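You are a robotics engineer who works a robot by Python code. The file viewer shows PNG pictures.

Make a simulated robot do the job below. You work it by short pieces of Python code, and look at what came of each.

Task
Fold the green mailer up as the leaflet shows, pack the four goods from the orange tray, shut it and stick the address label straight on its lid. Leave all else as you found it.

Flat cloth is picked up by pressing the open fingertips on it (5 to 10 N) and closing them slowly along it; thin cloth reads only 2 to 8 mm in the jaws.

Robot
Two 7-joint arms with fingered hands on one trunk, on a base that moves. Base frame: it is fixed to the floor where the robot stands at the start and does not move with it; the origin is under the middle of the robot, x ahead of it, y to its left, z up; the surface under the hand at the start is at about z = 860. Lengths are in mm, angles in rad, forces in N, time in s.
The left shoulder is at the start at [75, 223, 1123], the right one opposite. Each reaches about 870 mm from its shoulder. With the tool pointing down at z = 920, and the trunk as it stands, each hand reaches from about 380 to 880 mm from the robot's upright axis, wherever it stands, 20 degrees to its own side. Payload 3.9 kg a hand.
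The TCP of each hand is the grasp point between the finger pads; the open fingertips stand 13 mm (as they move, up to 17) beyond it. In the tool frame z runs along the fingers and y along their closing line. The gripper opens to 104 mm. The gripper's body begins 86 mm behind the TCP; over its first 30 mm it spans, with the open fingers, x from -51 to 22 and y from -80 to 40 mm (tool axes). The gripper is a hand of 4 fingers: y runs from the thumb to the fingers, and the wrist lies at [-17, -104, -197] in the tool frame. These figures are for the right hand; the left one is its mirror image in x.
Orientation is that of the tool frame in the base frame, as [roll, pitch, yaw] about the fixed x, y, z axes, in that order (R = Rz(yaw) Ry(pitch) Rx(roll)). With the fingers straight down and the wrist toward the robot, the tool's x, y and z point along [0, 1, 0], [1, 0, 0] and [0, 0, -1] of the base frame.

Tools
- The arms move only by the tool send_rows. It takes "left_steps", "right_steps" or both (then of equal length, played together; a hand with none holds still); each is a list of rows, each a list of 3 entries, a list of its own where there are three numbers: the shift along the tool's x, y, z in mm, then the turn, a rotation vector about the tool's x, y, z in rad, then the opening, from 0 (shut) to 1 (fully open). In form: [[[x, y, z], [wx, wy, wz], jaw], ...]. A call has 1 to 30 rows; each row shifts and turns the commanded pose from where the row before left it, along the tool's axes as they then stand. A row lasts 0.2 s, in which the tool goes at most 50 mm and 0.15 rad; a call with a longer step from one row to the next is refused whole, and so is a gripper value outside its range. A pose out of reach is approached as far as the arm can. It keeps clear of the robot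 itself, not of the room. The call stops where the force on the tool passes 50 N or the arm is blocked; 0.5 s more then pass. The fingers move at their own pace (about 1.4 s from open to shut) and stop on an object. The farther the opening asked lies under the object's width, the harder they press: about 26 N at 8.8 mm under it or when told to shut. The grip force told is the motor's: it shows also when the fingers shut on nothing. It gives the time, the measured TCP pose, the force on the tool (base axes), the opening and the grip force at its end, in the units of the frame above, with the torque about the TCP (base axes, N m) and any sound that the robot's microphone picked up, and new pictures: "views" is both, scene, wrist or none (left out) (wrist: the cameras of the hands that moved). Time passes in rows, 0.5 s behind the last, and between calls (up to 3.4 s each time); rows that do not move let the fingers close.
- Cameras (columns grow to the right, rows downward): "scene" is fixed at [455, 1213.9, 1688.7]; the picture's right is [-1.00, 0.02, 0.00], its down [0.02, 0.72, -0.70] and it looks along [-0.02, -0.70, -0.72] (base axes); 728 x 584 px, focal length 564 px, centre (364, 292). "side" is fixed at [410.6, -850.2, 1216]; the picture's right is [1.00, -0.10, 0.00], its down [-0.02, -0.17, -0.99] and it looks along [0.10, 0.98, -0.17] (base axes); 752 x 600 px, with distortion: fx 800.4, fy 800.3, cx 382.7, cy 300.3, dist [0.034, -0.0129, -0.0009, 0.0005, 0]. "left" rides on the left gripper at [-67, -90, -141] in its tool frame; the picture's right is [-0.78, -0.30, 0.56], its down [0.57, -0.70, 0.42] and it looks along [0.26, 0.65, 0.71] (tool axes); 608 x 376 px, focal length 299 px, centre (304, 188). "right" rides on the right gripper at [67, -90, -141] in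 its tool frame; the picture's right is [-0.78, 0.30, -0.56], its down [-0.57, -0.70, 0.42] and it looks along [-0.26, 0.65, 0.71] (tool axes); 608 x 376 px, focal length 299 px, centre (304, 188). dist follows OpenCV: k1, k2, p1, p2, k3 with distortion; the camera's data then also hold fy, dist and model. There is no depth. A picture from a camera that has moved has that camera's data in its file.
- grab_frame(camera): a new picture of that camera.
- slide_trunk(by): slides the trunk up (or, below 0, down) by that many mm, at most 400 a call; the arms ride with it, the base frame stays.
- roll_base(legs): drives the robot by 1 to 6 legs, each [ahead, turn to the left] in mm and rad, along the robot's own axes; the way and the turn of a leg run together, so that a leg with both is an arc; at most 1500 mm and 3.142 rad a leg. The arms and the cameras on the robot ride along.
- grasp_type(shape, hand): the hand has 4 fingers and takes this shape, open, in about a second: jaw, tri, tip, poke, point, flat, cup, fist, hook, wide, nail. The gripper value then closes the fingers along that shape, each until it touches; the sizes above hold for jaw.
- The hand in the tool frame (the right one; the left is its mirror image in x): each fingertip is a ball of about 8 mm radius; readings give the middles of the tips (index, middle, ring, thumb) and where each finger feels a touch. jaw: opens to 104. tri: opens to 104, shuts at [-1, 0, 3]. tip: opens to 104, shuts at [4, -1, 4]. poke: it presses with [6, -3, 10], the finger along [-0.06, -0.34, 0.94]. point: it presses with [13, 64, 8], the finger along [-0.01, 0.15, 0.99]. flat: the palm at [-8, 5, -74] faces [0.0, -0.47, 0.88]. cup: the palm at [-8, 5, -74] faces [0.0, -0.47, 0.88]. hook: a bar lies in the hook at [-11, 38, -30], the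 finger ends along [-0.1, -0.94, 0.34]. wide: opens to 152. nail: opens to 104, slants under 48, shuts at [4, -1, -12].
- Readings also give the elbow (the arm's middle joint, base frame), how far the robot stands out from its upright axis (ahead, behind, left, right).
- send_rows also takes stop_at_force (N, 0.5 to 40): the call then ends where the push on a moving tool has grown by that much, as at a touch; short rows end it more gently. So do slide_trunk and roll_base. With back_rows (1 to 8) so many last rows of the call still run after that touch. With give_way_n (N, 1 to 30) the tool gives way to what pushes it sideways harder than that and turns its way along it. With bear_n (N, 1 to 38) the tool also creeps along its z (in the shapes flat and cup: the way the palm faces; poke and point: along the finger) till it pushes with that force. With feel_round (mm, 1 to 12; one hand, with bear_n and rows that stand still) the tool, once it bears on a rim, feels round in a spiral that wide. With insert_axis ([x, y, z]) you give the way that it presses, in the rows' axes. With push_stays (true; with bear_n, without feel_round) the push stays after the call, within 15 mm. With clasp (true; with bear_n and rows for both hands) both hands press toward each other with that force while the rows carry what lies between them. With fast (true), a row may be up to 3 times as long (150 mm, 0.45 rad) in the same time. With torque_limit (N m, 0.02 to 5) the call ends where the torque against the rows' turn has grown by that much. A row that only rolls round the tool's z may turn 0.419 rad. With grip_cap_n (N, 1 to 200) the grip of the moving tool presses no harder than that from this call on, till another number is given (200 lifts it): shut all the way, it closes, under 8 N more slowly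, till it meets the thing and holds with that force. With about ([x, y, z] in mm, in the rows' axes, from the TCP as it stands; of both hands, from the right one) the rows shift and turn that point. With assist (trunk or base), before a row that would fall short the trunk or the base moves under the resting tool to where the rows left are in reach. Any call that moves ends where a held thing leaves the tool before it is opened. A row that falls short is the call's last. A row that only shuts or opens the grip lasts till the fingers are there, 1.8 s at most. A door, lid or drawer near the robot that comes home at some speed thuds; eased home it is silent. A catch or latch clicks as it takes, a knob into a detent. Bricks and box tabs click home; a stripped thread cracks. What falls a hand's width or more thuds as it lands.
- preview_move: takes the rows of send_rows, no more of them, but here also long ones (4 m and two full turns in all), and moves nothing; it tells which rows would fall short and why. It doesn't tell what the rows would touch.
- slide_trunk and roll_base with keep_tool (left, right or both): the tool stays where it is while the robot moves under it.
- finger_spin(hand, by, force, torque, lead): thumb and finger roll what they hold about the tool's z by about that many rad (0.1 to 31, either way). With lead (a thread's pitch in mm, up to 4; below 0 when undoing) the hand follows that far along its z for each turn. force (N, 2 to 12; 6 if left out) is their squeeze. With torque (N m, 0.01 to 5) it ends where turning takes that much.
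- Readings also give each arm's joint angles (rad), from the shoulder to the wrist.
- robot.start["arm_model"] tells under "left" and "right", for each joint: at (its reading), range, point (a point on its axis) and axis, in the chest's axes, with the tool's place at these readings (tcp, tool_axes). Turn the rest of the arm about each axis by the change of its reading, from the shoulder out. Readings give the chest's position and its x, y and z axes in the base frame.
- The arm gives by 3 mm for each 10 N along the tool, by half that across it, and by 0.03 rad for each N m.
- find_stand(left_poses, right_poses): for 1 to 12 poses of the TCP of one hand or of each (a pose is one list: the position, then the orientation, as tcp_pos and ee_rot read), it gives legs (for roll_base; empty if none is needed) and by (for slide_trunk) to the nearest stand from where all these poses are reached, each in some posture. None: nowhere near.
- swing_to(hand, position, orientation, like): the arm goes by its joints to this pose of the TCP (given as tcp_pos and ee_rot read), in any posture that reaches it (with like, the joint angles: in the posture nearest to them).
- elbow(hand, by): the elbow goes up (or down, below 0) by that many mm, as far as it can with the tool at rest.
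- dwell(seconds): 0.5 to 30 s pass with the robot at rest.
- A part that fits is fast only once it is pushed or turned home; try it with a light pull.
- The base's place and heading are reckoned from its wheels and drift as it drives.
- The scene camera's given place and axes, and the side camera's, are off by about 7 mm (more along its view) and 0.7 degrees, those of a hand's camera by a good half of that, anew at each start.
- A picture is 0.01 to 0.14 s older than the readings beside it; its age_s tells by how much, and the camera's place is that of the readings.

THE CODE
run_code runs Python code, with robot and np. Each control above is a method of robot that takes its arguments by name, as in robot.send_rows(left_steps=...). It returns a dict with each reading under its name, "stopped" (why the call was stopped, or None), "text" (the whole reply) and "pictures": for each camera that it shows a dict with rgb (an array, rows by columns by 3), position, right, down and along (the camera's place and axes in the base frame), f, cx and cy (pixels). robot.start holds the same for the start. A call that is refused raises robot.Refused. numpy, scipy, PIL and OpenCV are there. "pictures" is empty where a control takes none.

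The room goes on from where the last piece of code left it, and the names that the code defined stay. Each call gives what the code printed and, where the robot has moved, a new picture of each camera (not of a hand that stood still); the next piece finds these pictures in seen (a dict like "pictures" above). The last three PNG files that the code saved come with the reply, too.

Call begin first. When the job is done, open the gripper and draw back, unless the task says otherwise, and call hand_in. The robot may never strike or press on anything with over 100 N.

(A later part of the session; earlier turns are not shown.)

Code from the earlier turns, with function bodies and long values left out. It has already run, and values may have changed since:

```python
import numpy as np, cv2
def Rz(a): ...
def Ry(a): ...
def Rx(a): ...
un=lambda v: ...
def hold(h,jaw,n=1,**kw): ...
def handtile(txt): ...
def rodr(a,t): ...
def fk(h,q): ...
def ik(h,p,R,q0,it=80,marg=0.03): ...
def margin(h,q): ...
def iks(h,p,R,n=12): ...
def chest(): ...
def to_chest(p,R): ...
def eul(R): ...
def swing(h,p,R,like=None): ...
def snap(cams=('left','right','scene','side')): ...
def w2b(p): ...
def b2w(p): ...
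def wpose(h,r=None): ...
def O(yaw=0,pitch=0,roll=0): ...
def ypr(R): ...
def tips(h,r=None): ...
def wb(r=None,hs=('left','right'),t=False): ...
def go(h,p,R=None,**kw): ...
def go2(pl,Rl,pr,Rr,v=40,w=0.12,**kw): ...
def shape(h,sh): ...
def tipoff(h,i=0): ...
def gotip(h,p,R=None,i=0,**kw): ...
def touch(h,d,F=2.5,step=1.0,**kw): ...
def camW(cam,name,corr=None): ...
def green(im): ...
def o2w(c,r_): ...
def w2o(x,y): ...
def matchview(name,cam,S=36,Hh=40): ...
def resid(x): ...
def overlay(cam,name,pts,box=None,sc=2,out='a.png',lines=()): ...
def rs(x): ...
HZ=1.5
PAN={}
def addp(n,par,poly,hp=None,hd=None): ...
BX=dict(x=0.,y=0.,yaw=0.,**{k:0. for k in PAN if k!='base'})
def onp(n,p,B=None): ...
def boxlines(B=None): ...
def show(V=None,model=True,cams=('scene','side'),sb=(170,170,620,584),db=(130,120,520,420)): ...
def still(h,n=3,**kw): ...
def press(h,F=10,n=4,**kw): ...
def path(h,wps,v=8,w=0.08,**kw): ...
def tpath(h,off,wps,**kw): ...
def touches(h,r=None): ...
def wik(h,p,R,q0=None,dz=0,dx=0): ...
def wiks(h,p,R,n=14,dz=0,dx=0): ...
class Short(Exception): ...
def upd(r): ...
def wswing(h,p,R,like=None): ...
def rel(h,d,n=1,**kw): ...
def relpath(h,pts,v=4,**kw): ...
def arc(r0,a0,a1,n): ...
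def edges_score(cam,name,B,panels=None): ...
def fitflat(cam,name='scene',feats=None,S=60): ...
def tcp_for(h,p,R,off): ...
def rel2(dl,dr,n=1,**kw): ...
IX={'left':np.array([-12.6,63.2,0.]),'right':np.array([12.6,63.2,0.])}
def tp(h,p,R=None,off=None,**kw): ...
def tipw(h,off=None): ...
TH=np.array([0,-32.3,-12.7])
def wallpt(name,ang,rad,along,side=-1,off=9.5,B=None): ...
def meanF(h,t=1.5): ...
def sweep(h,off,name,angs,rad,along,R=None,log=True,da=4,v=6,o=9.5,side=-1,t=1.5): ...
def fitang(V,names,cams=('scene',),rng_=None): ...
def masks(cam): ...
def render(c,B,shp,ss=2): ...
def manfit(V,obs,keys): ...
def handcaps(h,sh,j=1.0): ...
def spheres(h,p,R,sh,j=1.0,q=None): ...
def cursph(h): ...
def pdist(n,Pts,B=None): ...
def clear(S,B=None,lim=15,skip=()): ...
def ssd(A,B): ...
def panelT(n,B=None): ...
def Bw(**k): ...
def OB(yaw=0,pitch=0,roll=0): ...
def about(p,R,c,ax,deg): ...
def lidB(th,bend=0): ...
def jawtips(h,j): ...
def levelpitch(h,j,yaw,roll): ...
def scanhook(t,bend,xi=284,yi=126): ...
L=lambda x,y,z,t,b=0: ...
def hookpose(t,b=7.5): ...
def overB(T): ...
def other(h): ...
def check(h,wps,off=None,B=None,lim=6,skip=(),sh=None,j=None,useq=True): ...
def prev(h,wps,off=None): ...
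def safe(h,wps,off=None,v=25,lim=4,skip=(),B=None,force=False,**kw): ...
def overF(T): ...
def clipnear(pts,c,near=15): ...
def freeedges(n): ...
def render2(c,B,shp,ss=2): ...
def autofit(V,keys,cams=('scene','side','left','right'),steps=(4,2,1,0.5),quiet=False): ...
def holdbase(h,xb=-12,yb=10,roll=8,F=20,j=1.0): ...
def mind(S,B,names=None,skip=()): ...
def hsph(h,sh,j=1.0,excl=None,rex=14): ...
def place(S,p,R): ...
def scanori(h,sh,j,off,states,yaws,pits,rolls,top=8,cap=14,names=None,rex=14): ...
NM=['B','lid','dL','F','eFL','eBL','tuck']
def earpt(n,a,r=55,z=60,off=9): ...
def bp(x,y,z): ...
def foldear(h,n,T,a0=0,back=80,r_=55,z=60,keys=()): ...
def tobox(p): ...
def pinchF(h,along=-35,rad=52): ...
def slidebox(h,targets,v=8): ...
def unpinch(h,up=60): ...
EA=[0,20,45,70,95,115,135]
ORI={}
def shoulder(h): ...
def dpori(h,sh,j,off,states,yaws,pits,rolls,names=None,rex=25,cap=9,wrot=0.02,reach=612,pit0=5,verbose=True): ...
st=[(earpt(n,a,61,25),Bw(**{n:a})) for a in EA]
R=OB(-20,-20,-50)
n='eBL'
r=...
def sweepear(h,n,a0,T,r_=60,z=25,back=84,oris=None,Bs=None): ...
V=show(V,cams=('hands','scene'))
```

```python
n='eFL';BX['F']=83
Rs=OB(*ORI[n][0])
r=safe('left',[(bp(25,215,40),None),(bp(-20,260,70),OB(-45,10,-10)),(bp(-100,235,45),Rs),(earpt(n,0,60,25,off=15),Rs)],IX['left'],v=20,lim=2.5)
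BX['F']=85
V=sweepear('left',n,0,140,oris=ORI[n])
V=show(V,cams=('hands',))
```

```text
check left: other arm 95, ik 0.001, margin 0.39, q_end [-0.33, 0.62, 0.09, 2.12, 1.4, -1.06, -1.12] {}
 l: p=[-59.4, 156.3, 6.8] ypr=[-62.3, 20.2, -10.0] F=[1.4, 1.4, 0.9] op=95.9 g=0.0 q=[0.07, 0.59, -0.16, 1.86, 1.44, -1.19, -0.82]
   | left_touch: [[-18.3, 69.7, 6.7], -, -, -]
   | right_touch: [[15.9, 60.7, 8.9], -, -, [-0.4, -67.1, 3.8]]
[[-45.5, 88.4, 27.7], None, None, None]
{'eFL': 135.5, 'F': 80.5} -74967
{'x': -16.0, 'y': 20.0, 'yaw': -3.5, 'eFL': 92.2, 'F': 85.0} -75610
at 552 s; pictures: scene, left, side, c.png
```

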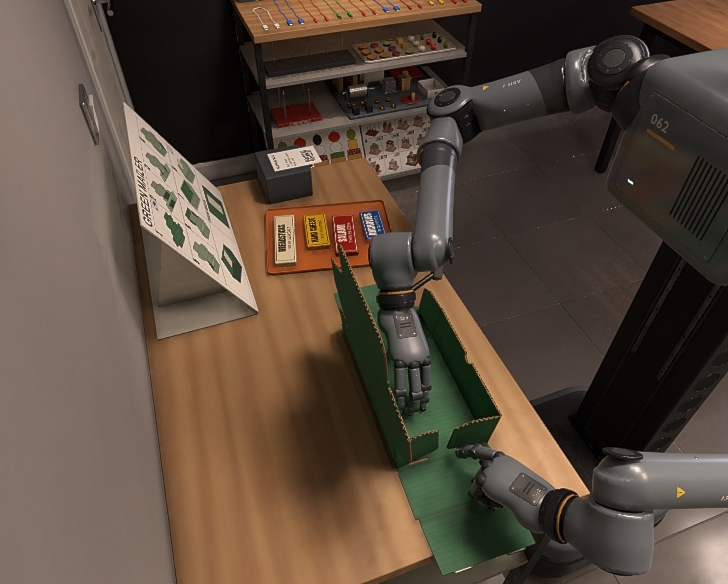

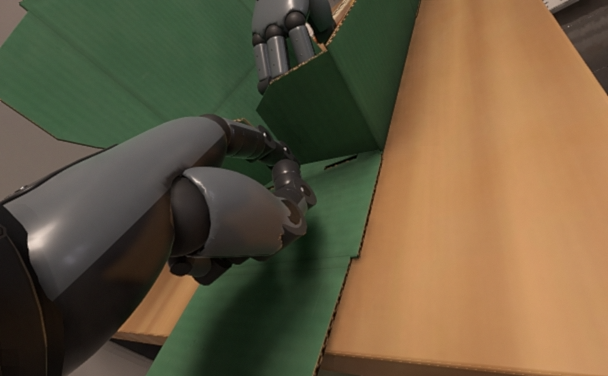

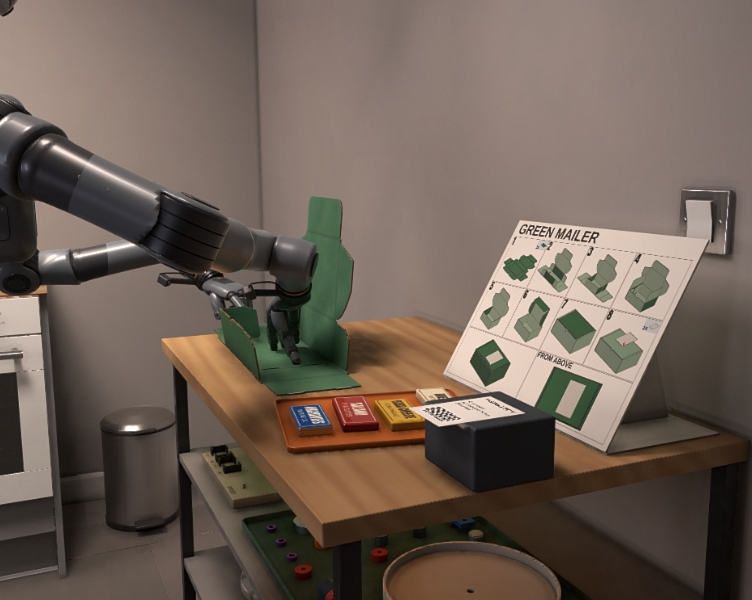

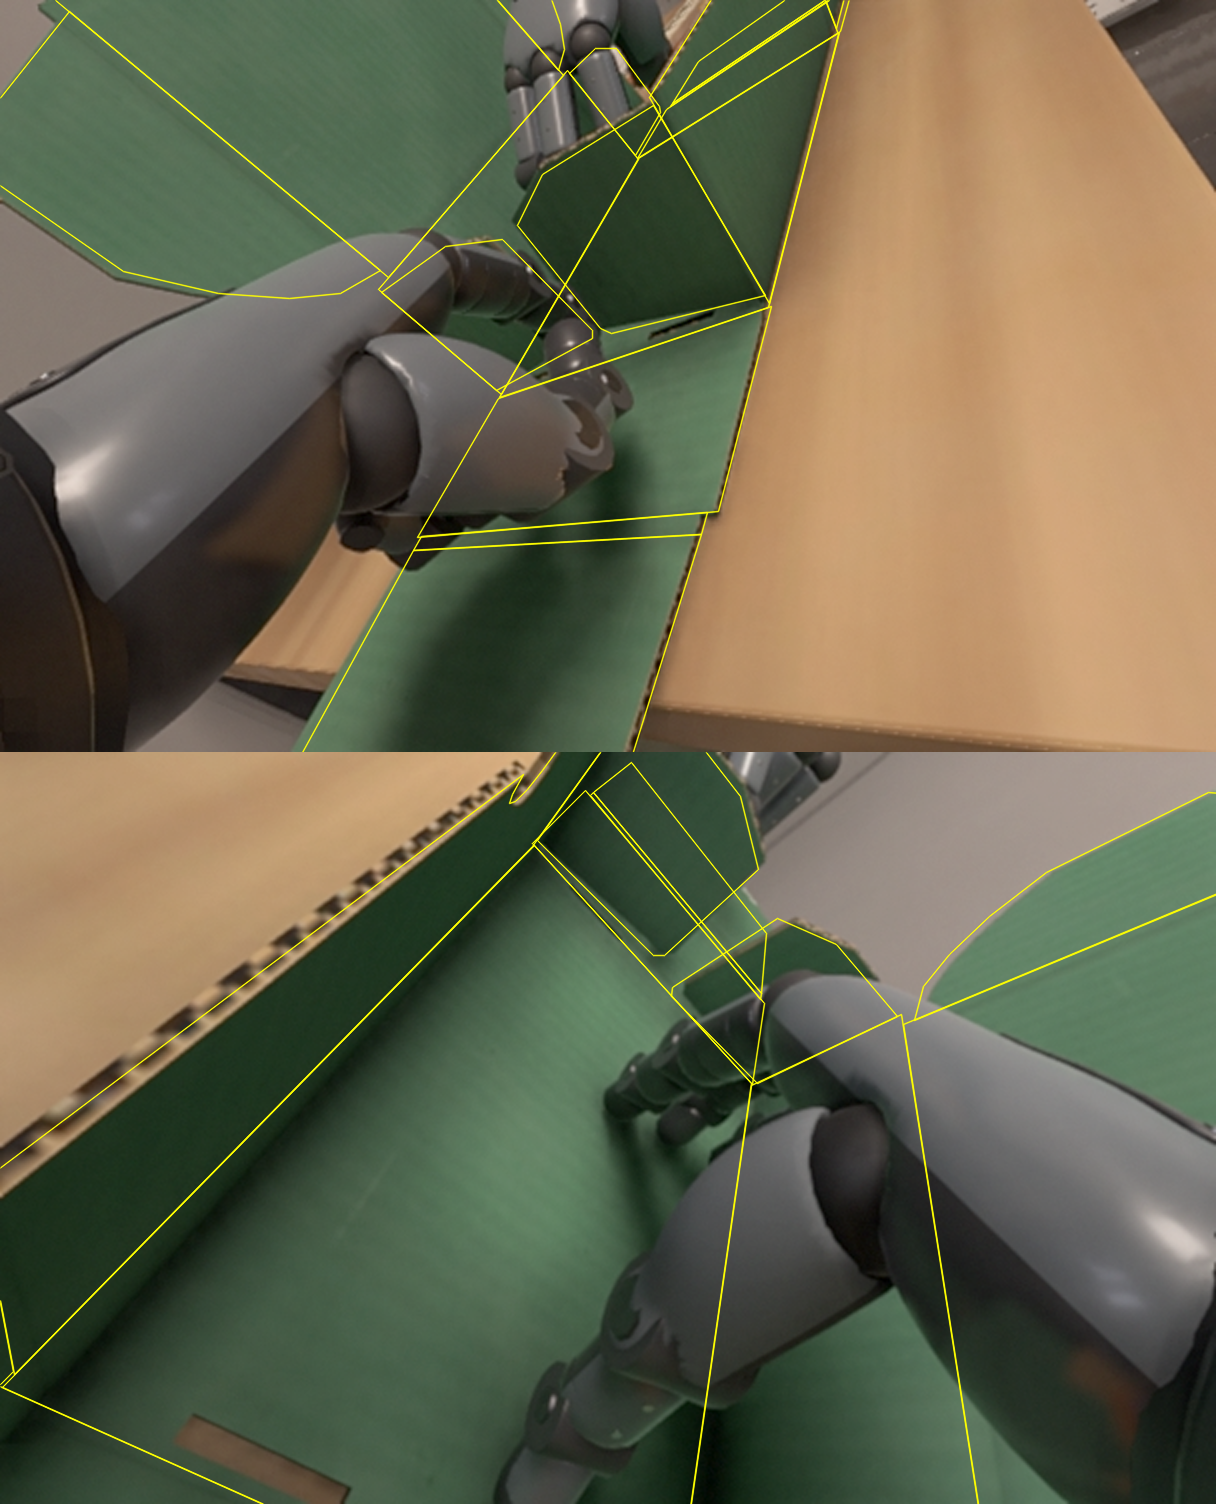

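```python
BX.update(x=-14,F=83.5)
r=safe('left',[(bp(-20,175,45),None),(bp(-30,230,130),OB(-65,5,0))],IX['left'],lim=2.5)
rel('right',[0,0,15],3);p1,R1=wpose('right')
r=safe('right',[(p1+[-12,-10,95],R1),(bp(-50,-250,140),OB(55,5,0))])
shape('left','jaw');hold('left',0.75,3);shape('right','point')
V=snap(); autofit(V,['x','y','yaw','eBL','eFL','B','lid','F'],steps=(2,1))
p,R=holdbase('left',-8,20,j=0.75)
r=safe('left',[(p+[-10,0,115],R),(p+[0,0,60],R),(p+[0,0,12],R)])
r=touch('left',[0,0,-16],F=3); r=press('left',24,6); wb(r,['left'],t=True)
NMR=['B','lid','dR','F','eFR','eBR','tuck']
for n,extra in(('eBR',{}),('eFR',{'eBR':97})):
    B0=dict(BX);BX.update(extra)
    st=[(earpt(n,a,61,25),Bw(**{n:a})) for a in EA];print(n)
    ORI[n]=dpori('right','point',1.0,IX['right'],st,range(-10,101,10),(-30,-20,-10,0,10,20),(-20,-10,0,10,20,30,40,50,60),names=NMR,reach=622)
    BX.update(B0)
```

```text
check left: other arm 92, ik 0.001, margin 0.51, q_end [0.21, 0.92, 0.05, 1.86, 1.57, -1.49, -0.83] {}
check right: other arm 190, ik 0.001, margin 0.15, q_end [0.6, 1.78, -0.83, 2.36, 1.65, -0.51, -0.13] {}
{'x': -14.0, 'y': 22.0, 'yaw': -2.8, 'eBL': 99.2, 'eFL': 95.2, 'B': 87.0, 'lid': -3.0, 'F': 82.5} -57871
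check left: other arm 149, ik 0.001, margin 0.51, q_end [0.53, 0.56, -0.59, 1.75, 1.22, -1.26, -0.91] {}
 l: p=[-10.4, 46.1, 15.4] ypr=[-92.6, 1.5, 8.5] F=[-5.5, -1.3, 25.1] op=78.6 g=0.1 q=[0.54, 0.55, -0.63, 1.72, 1.2, -1.24, -0.91]
    tips [[-23.1, 0.3, 11.2], [-1.6, -1.8, 14.3], [21.2, -1.7, 21.8], [-8.4, 96.1, 10.9]]
   | left_mean force: [-2.48, -1.85, 17.85]
   | left_touch: [[-15.8, 51.6, 12.1], -, -, [-4.0, -57.5, 11.3]]
   | right_mean force: [0.04, 0.04, -0.09]
eBR
   0 (60, -10, 30) clr 8.6 ik 0.0 0.59 arm 136
   1 (60, 0, 30) clr 10.9 ik 0.001 0.68 arm 158
   2 (60, 10, 20) clr 11.0 ik 0.0 0.94 arm 147
   3 (60, 10, 20) clr 14.0 ik 0.0 0.86 arm 138
   4 (60, 10, 20) clr 14.0 ik 0.0 0.81 arm 129
   5 (60, 10, 20) clr 11.8 ik 0.0 0.8 arm 114
   6 (60, 10, 20) clr 8.0 ik 0.0 0.84 arm 93
eFR
   0 (70, 20, -20) clr 9.1 ik 0.0 0.28 arm 170
   1 (70, 20, -10) clr 9.1 ik 0.0 0.39 arm 154
   2 (70, 20, 0) clr 10.9 ik 0.0 0.61 arm 140
   3 (70, 20, 0) clr 14.2 ik 0.0 0.64 arm 130
   4 (70, 20, 0) clr 14.5 ik 0.0 0.64 arm 120
   5 (70, 20, 0) clr 12.4 ik 0.0 0.61 arm 113
   6 (70, 20, 0) clr 8.7 ik 0.0 0.57 arm 109
at 573 s; pictures: scene, right, left, side
```

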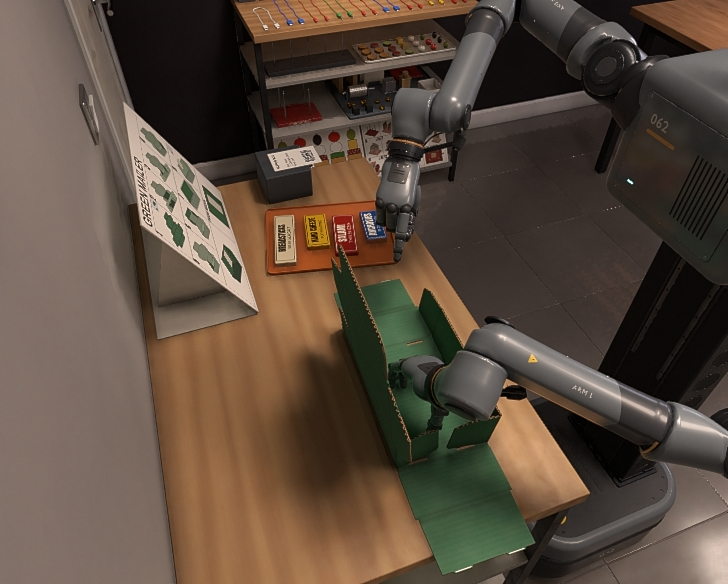

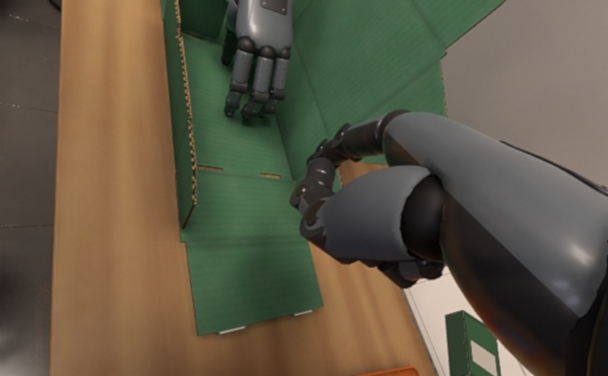

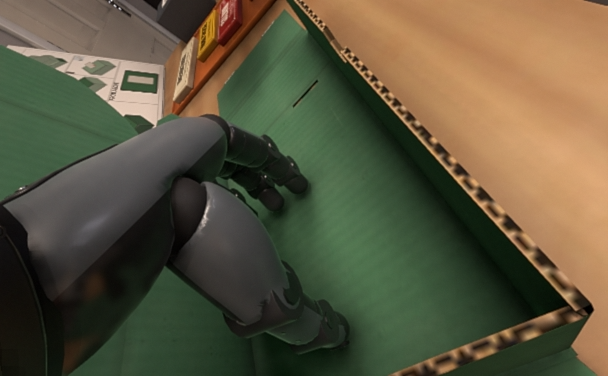

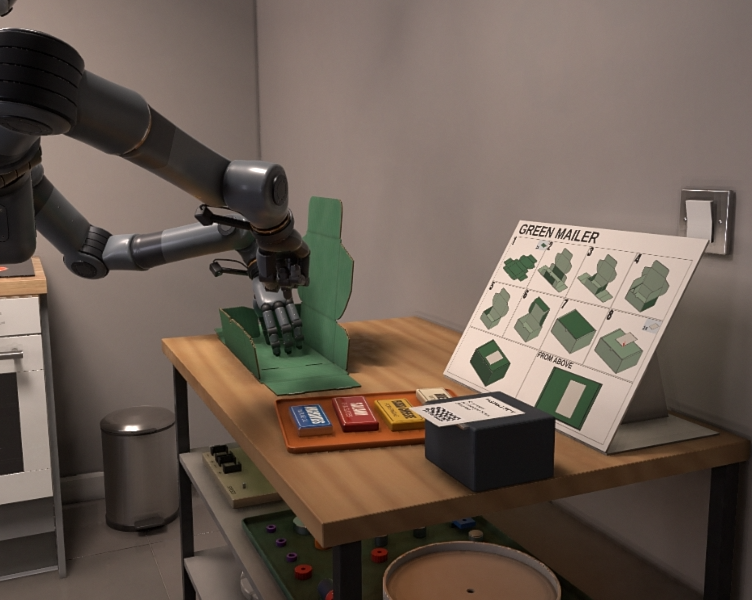

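```python
def boxdist(P,lo,hi,R=np.eye(3),t=np.zeros(3)):
    L_=(P-t)@R;return np.linalg.norm(np.maximum(np.maximum(np.array(lo)-L_,L_-np.array(hi)),0),axis=1)
LA=np.arctan2(262,145)
def statics(S):
    P=S[:,:3]
    return {'leaflet':(boxdist(P,[0,-690,-8],[305,-258,4],Ry(-LA),np.array([197.,0,0]))-S[:,3]).min(),
            'tray':(boxdist(P,[-125,-570,0],[190,-298,36])-S[:,3]).min(),
            'disp':(boxdist(P,[-45,-720,0],[140,-575,105])-S[:,3]).min(),
            'wall':(415-P[:,0]-S[:,3]).min()}
_clear0=clear
def clear(S,B=None,lim=15,skip=()):
    out=_clear0(S,B,lim,skip)
    if 'table' in skip: out.pop('table',None)
    for k,v in statics(S).items():
        if v<max(lim,10) and k not in skip: out[k]=(round(float(v)),None)
    return out
n='eBR';Rs=OB(*ORI[n][0])
r=safe('right',[(bp(30,-240,90),OB(60,0,15)),(bp(94,-235,40),Rs),(earpt(n,0,61,25,off=14),Rs)],IX['right'],v=20,lim=2.5)
V=sweepear('right',n,0,140,oris=ORI[n])
V=show(V,cams=('hands',))
```

```text
check right: other arm 143, ik 0.001, margin 0.21, q_end [0.98, 0.82, -0.97, 1.01, 1.96, -1.33, -0.58] {}
STOPPED: stopped in row 28 (right hand): the force on the tool changed by as much as was asked; the commanded pose now lies on the row's line, as far along as the tool got
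 r: p=[-7.4, -116.6, 13.2] ypr=[57.5, 10.2, 20.0] F=[-0.9, -2.8, 0.5] op=96.1 g=0.0 q=[0.7, 1.0, -0.92, 1.66, 1.89, -0.78, -0.55]
   | left_touch: [[-16.2, 48.3, 11.7], -, -, [-3.9, -56.9, 10.4]]
   | right_touch: [[9.5, 69.9, 2.9], -, -, -]
   | stopped in row 28 (right hand): the force on the tool changed by as much as was asked; the commanded pose now lies on the row's line, as far along as the tool got
[[21.2, -53.4, 26.1], None, None, None]
Traceback (most recent call last):
  File "code68", line 20, in <module>
    V=sweepear('right',n,0,140,oris=ORI[n])
  File "code65", line 5, in sweepear
    if r['stopped']: raise Short('force')
                     ^^^^^^^^^^^^^^^^^^^^
Short: force
at 584 s; pictures: scene, right, side
```

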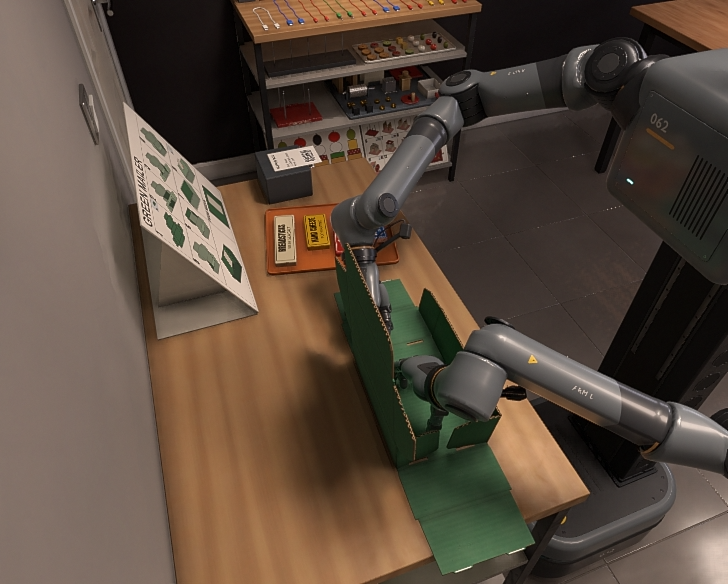

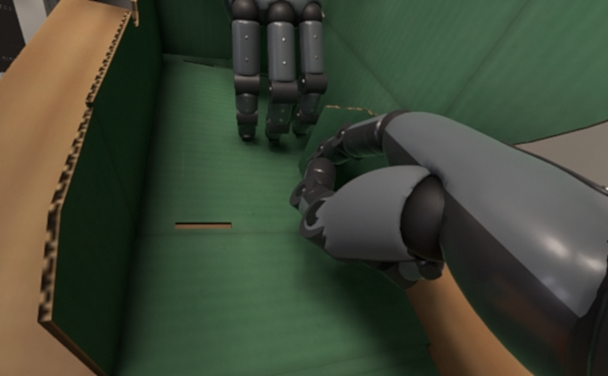

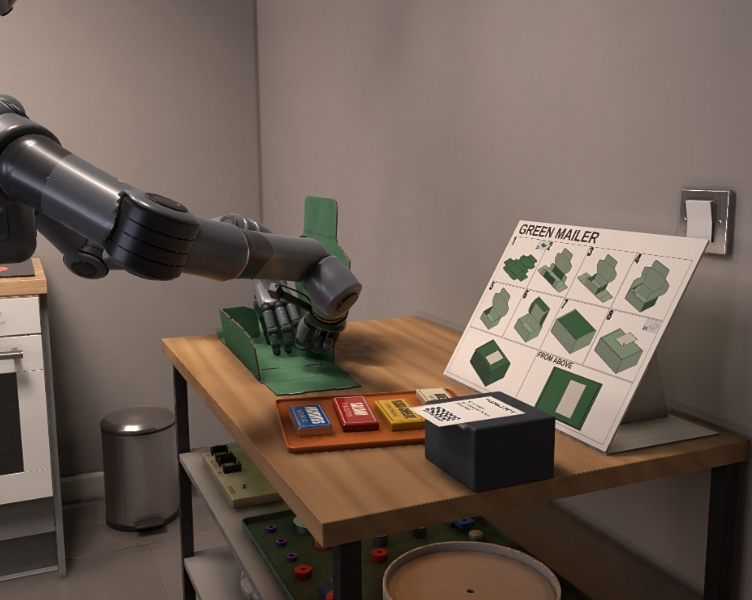

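```python
r=tpath('right',IX['right'],[(earpt(n,a,60,25,8.5),None) for a in np.arange(130,83,-8)],v=10)
V=snap(); BX[n]=97; autofit(V,['x','y','yaw',n,'B','lid','F'],steps=(4,2,1))
n='eFR';Rs=OB(*ORI[n][0])
r=safe('right',[(bp(20,-200,45),None),(bp(-20,-240,75),OB(65,15,0)),(bp(-100,-232,50),Rs),(earpt(n,0,60,25,off=15),Rs)],IX['right'],v=20,lim=2.5)
BX['F']=85
def sweepear(h,n,a0,T,r_=60,z=25,back=84,oris=None,Bs=None):
    Rf=(lambda a:None) if oris is None else (lambda a:OB(*[np.interp(a,EA,[o[k] for o in oris]) for k in range(3)]))
    r=tpath(h,IX[h],[(earpt(n,a,r_,z,8.5),Rf(a)) for a in list(np.arange(a0,T,6))+[T]],v=7,stop_at_force=5); wb(r,[h]); print(touches(h))
    if r['stopped']: raise Short('force')
    r=tpath(h,IX[h],[(earpt(n,a,r_,z,8.5),Rf(a)) for a in np.arange(T-8,back-1,-8)],v=10)
    V=snap(); BX[n]=0.78*T-13; autofit(V,['x','y','yaw',n,n[1]]+(['lid'] if n[1]=='B' else []),steps=(4,2,1))
    return V
V=sweepear('right',n,0,143,oris=ORI[n])
V=show(V,cams=('hands','scene'))
```

```text
{'x': -12.0, 'y': 22.0, 'yaw': -2.8, 'eBR': 98.0, 'B': 89.0, 'lid': -3.0, 'F': 82.5} -71877
check right: other arm 87, ik 0.001, margin 0.21, q_end [0.31, 1.63, -0.98, 2.3, 2.38, 0.05, -1.6] {}
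 r: p=[-64.0, -109.0, 6.1] ypr=[67.2, 20.3, 0.1] F=[1.1, -3.0, 0.0] op=95.8 g=0.1 q=[0.88, 1.3, -1.38, 2.04, 2.03, -0.19, -0.89]
   | left_touch: [[-15.4, 49.8, 12.6], -, -, [-4.5, -56.7, 9.2]]
   | right_touch: [[17.9, 67.7, 5.6], -, -, -]
[[-55.2, -41.8, 24.4], None, None, None]
{'x': -14.0, 'y': 22.0, 'yaw': -2.5, 'eFR': 86.5, 'F': 83.0} -69451
at 599 s; pictures: scene, right, side, a.png, c.png
```

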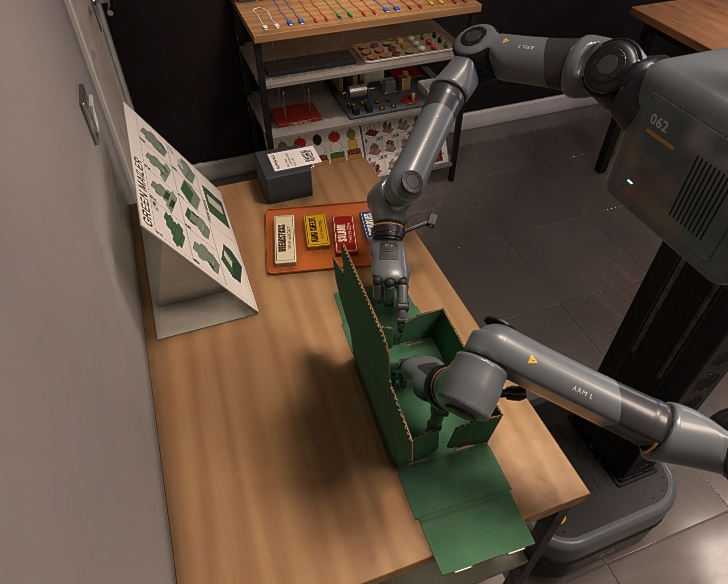

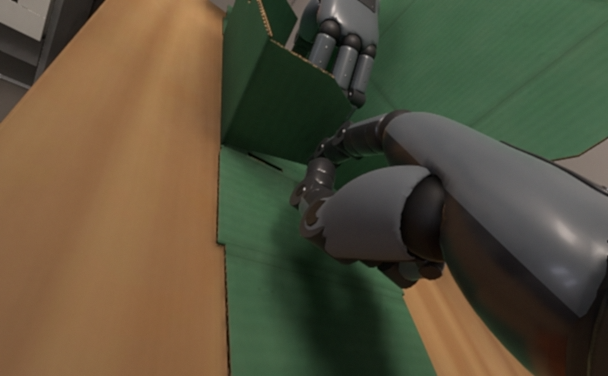

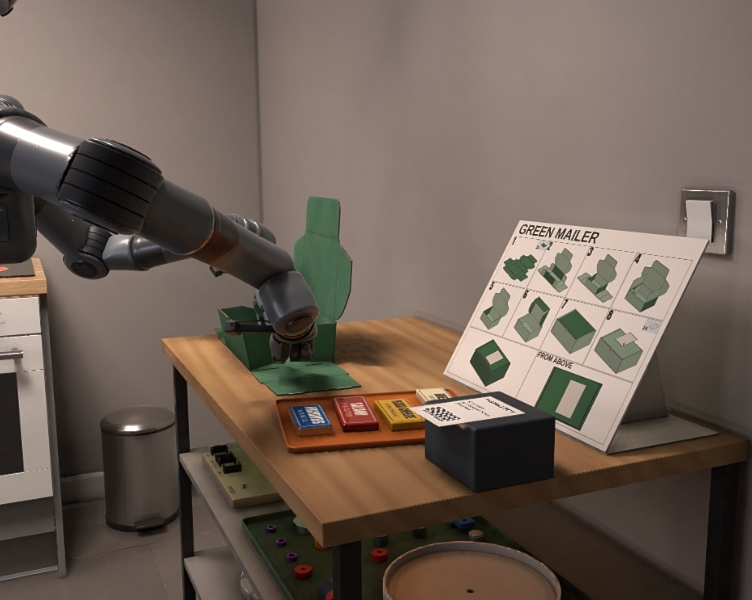

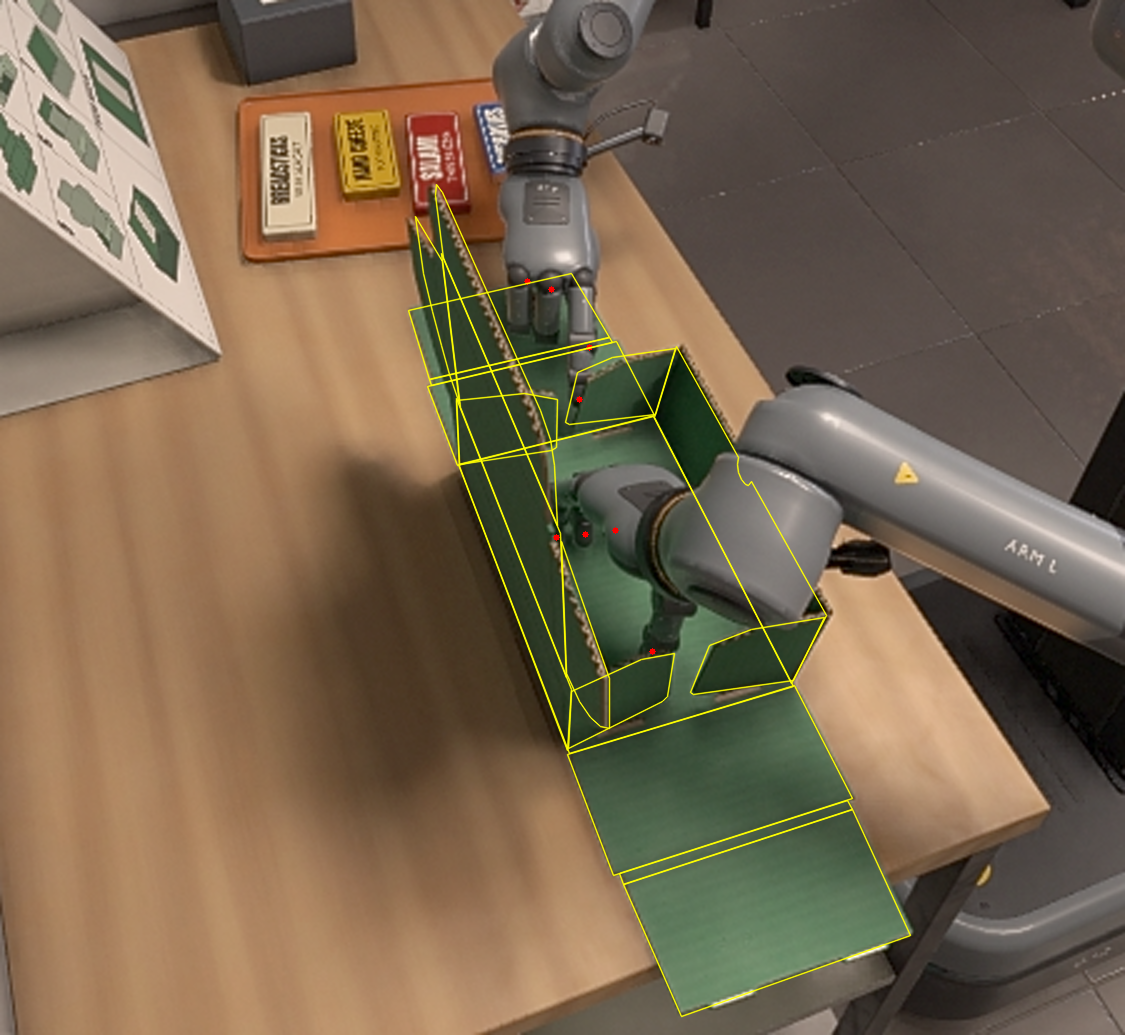

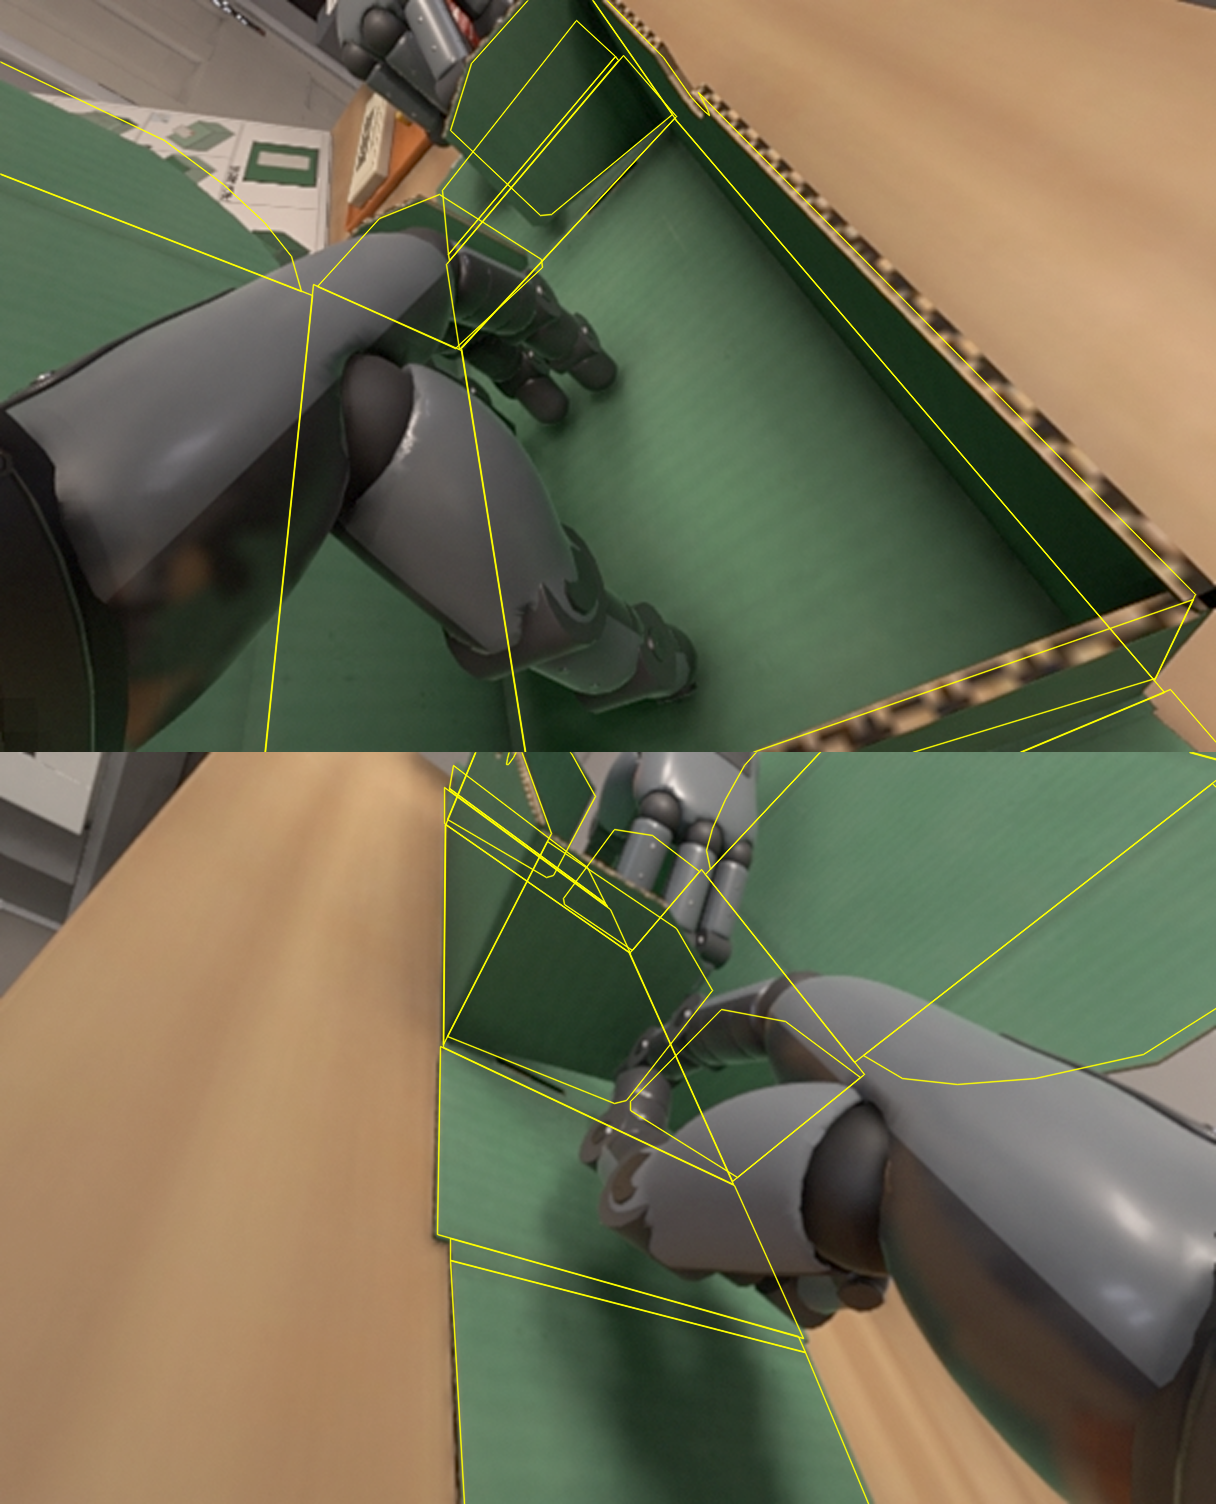

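```python
BX['eFR']=97
r=safe('right',[(bp(-20,-175,45),None),(bp(-20,-215,130),OB(50,5,0))],IX['right'],lim=2.5)
rel('left',[0,0,15],3);p1,R1=wpose('left')
r=safe('left',[(p1+[-10,0,100],R1),(bp(-40,200,150),OB(-70,-5,0))])
shape('right','jaw');hold('right',0.6,3);shape('left','nail');hold('left',0.45,3)
r=wswing('right',bp(-40,-190,170),OB(40,-5),[0.5,1.0,-0.8,2.1,0.9,-1.0,0.4]); wb(r)
V=snap(); autofit(V,['x','y','yaw','eBL','eFL','eBR','eFR','B','lid','F'],steps=(3,1.5,0.7))
V=show(V,cams=('hands',))
```

```text
check right: other arm 90, ik 0.001, margin 0.16, q_end [0.91, 1.82, -1.25, 2.36, 1.56, -0.41, -0.06] {}
check left: other arm 166, ik 0.001, margin 0.45, q_end [0.4, 0.92, -0.19, 2.03, 1.43, -1.56, -0.55] {}
 l: p=[-45.9, 224.0, 149.7] ypr=[-72.7, -5.1, -0.2] F=[-0.7, -0.7, 0.8] op=46.5 g=0.0 q=[0.4, 0.92, -0.19, 2.02, 1.43, -1.56, -0.55]
 r: p=[-62.6, -165.9, 171.1] ypr=[37.1, -4.8, 0.2] F=[-0.0, 0.2, 0.4] op=65.0 g=0.1 q=[0.53, 1.28, -0.55, 2.35, 1.15, -1.18, 0.46]
{'x': -14.0, 'y': 22.0, 'yaw': -2.7, 'eBL': 99.9, 'eFL': 94.5, 'eBR': 95.1, 'eFR': 95.5, 'B': 86.0, 'lid': 0.0, 'F': 80.7} -64567
at 613 s; pictures: scene, right, left, side, c.png
```

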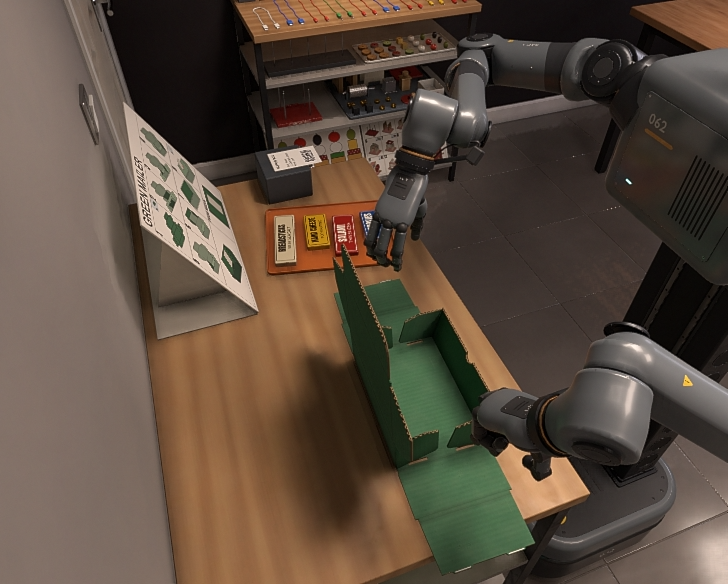

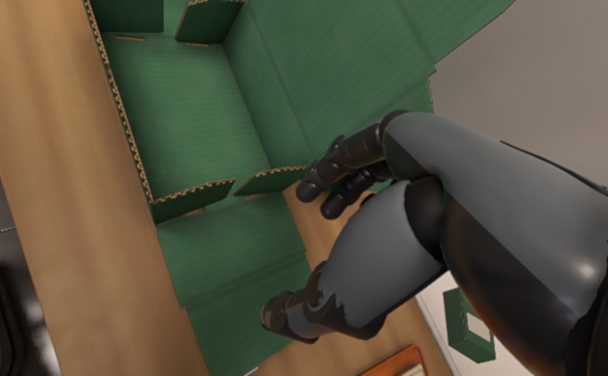

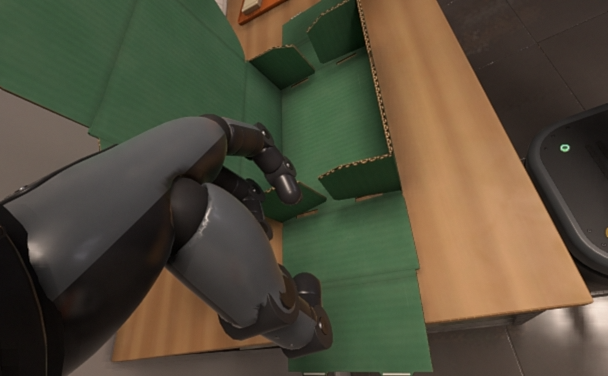

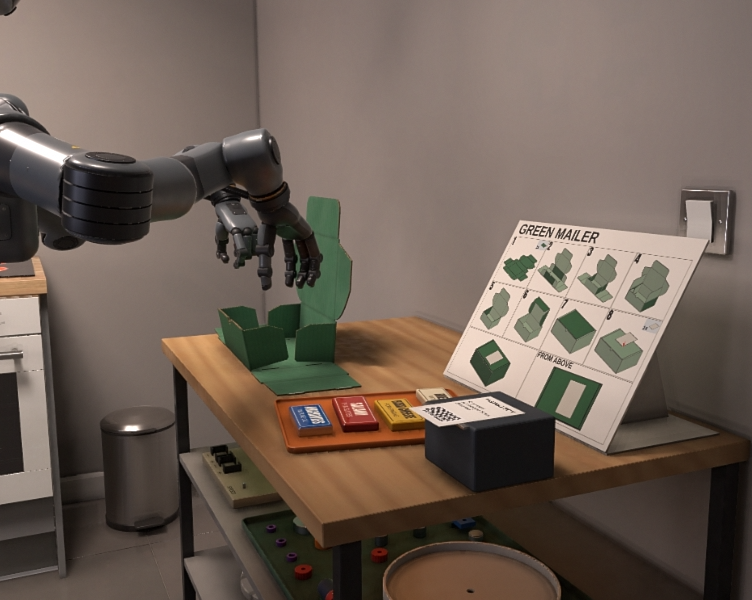

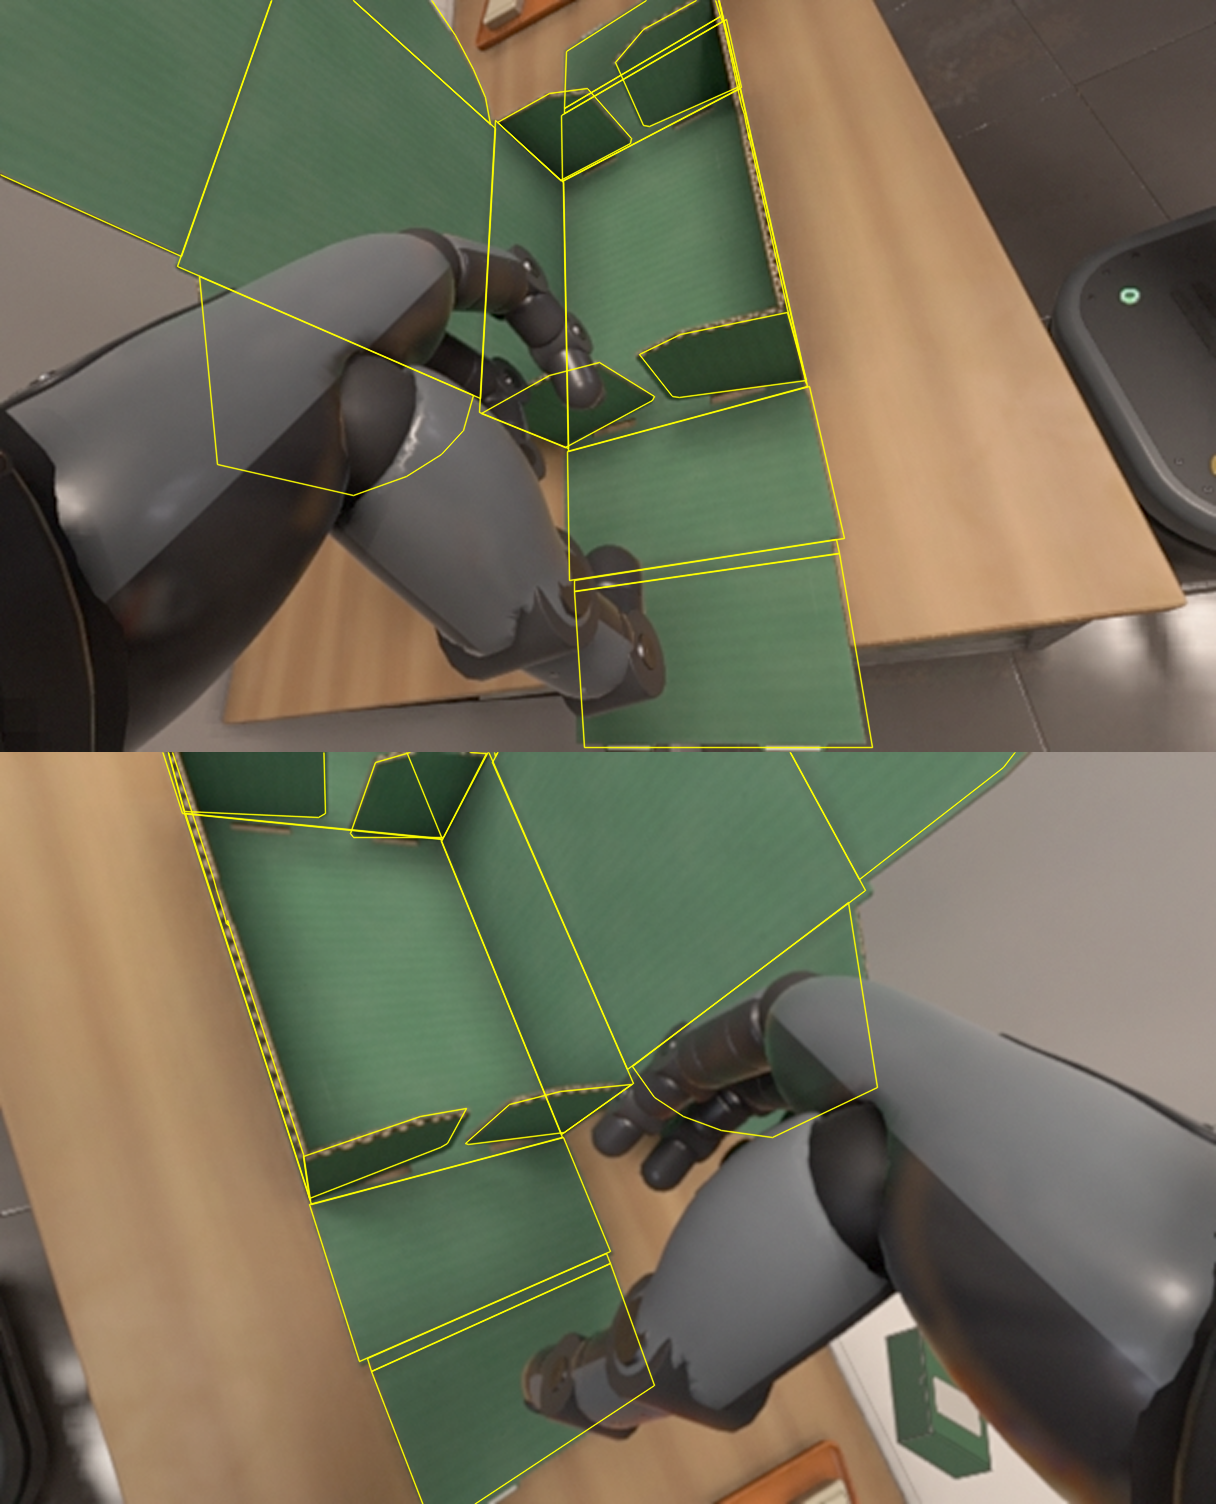

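```python
def anchor(h,yaw=30,j=0.6,xb=28,yb=-38,F=22,via=()):
    sg=1 if h=='right' else -1
    R=OB(yaw*sg,levelpitch(h,j,yaw*sg,0)+1.0,0);p=bp(xb,yb*sg,11)-R@jawtips(h,j)[0]
    r=safe(h,list(via)+[(p+[-8,0,105],R),(p+[0,0,60],R),(p+[0,0,12],R)])
    r=touch(h,[0,0,-16],F=3); r=press(h,F,6); wb(r,[h],t=True)
anchor('right')
def sideB(S_,o,phi,share=0.5,B=None):
    return {**(BX if B is None else B),'o'+S_:o,'s'+S_:phi*share,'i'+S_:phi*(1-share)}
def sidept(S_,o,phi,r_=62,x=-8,off=9.5,share=0.5):
    g=1 if S_=='L' else -1
    return onp('i'+S_,[x,g*(205.5+r_),HZ-off],sideB(S_,o,phi,share))
SEQ=[(0,0),(10,8),(30,12),(60,12),(90,12),(90,40),(90,70),(90,95),(90,120)]
st=[(sidept('L',o,f,66 if o<50 else 62),sideB('L',o,f)) for o,f in SEQ]
print(np.round([a for a,_ in st]).tolist())
ORI['L']=dpori('left','nail',0.45,TH,st,range(-100,-39,10),(-30,-20,-10,0,10,20,30,40),(-20,-10,0,10,20),rex=16,cap=7,reach=610)
```

```text
check right: other arm 171, ik 0.001, margin 0.17, q_end [0.57, 0.78, -1.02, 2.0, 0.39, -1.06, 0.83] {}
 r: p=[-16.7, -42.5, 15.5] ypr=[27.8, 1.3, -0.2] F=[0.7, -1.1, 21.2] op=63.2 g=0.1 q=[0.56, 0.75, -1.02, 1.96, 0.4, -1.05, 0.79]
    tips [[12.8, -15.7, 12.8], [22.9, -34.5, 12.3], [33.0, -53.8, 15.2], [-52.5, -61.5, 11.7]]
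   | left_mean force: [0.07, 0.08, -0.02]
   | right_mean force: [0.85, 0.47, 17.92]
   | right_touch: [-, -, -, [2.7, -45.8, 12.8]]
[[-9.0, 294.0, -8.0], [-9.0, 292.0, 28.0], [-10.0, 271.0, 82.0], [-13.0, 212.0, 133.0], [-17.0, 137.0, 151.0], [-18.0, 106.0, 141.0], [-19.0, 83.0, 117.0], [-20.0, 74.0, 90.0], [-19.0, 77.0, 62.0]]
   0 (-90, 40, 10) clr 2.9 ik 0.001 0.5 arm 135
   1 (-90, 40, 10) clr 6.9 ik 0.0 0.53 arm 137
   2 (-90, 30, 0) clr 10.3 ik 0.0 0.56 arm 139
   3 (-100, 20, 0) clr 10.7 ik 0.0 0.55 arm 122
   4 (-100, 10, 0) clr 9.2 ik 0.0 0.68 arm 87
   5 (-100, 0, 0) clr 11.6 ik 0.0 0.7 arm 49
   6 (-100, 0, 0) clr 9.9 ik 0.0 0.75 arm 33
   7 (-100, 0, 0) clr 2.8 ik 0.0 0.78 arm 28
   8 (-100, -10, 0) clr -2.0 ik 0.0 0.78 arm 30
at 619 s; pictures: scene, right, side
```

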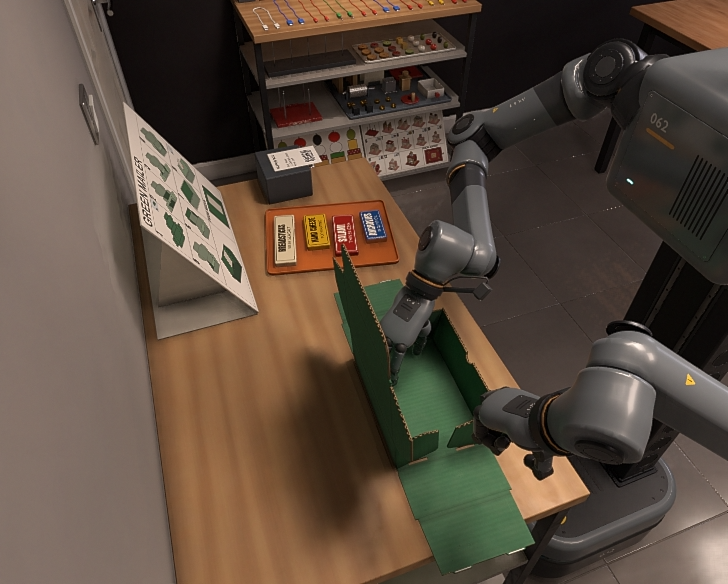

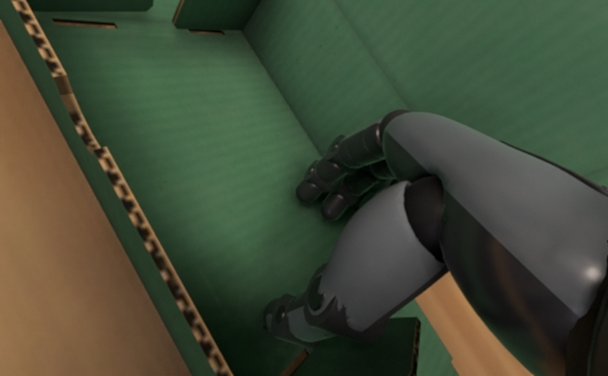

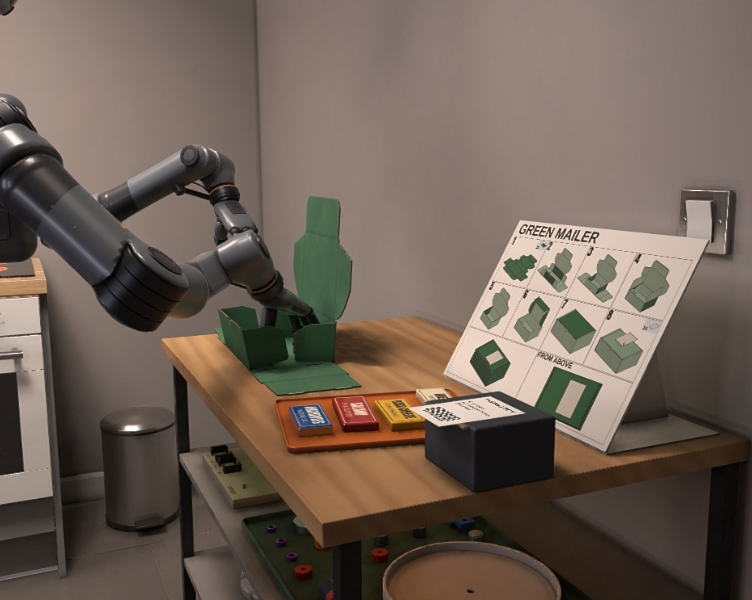

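```python
import inspect
print(BX)
print(PAN.keys() if hasattr(PAN,'keys') else PAN)
V=snap()
show(V)
```

```text
{'x': -14, 'y': 22, 'yaw': -2.675, 'F': 80.7, 'B': 86, 'lid': 0, 'tuck': 0.0, 'eFL': 94.5, 'eBL': 99.9, 'dL': 0, 'oL': 0.0, 'sL': 0.0, 'iL': 0.0, 'eFR': 95.5, 'eBR': 95.1, 'dR': 0, 'oR': 0.0, 'sR': 0.0, 'iR': 0.0, 'tilt': 0}
dict_keys(['base', 'F', 'B', 'lid', 'tuck', 'eFL', 'eBL', 'dL', 'oL', 'sL', 'iL', 'eFR', 'eBR', 'dR', 'oR', 'sR', 'iR'])
at 619 s; pictures: a.png, b.png
```

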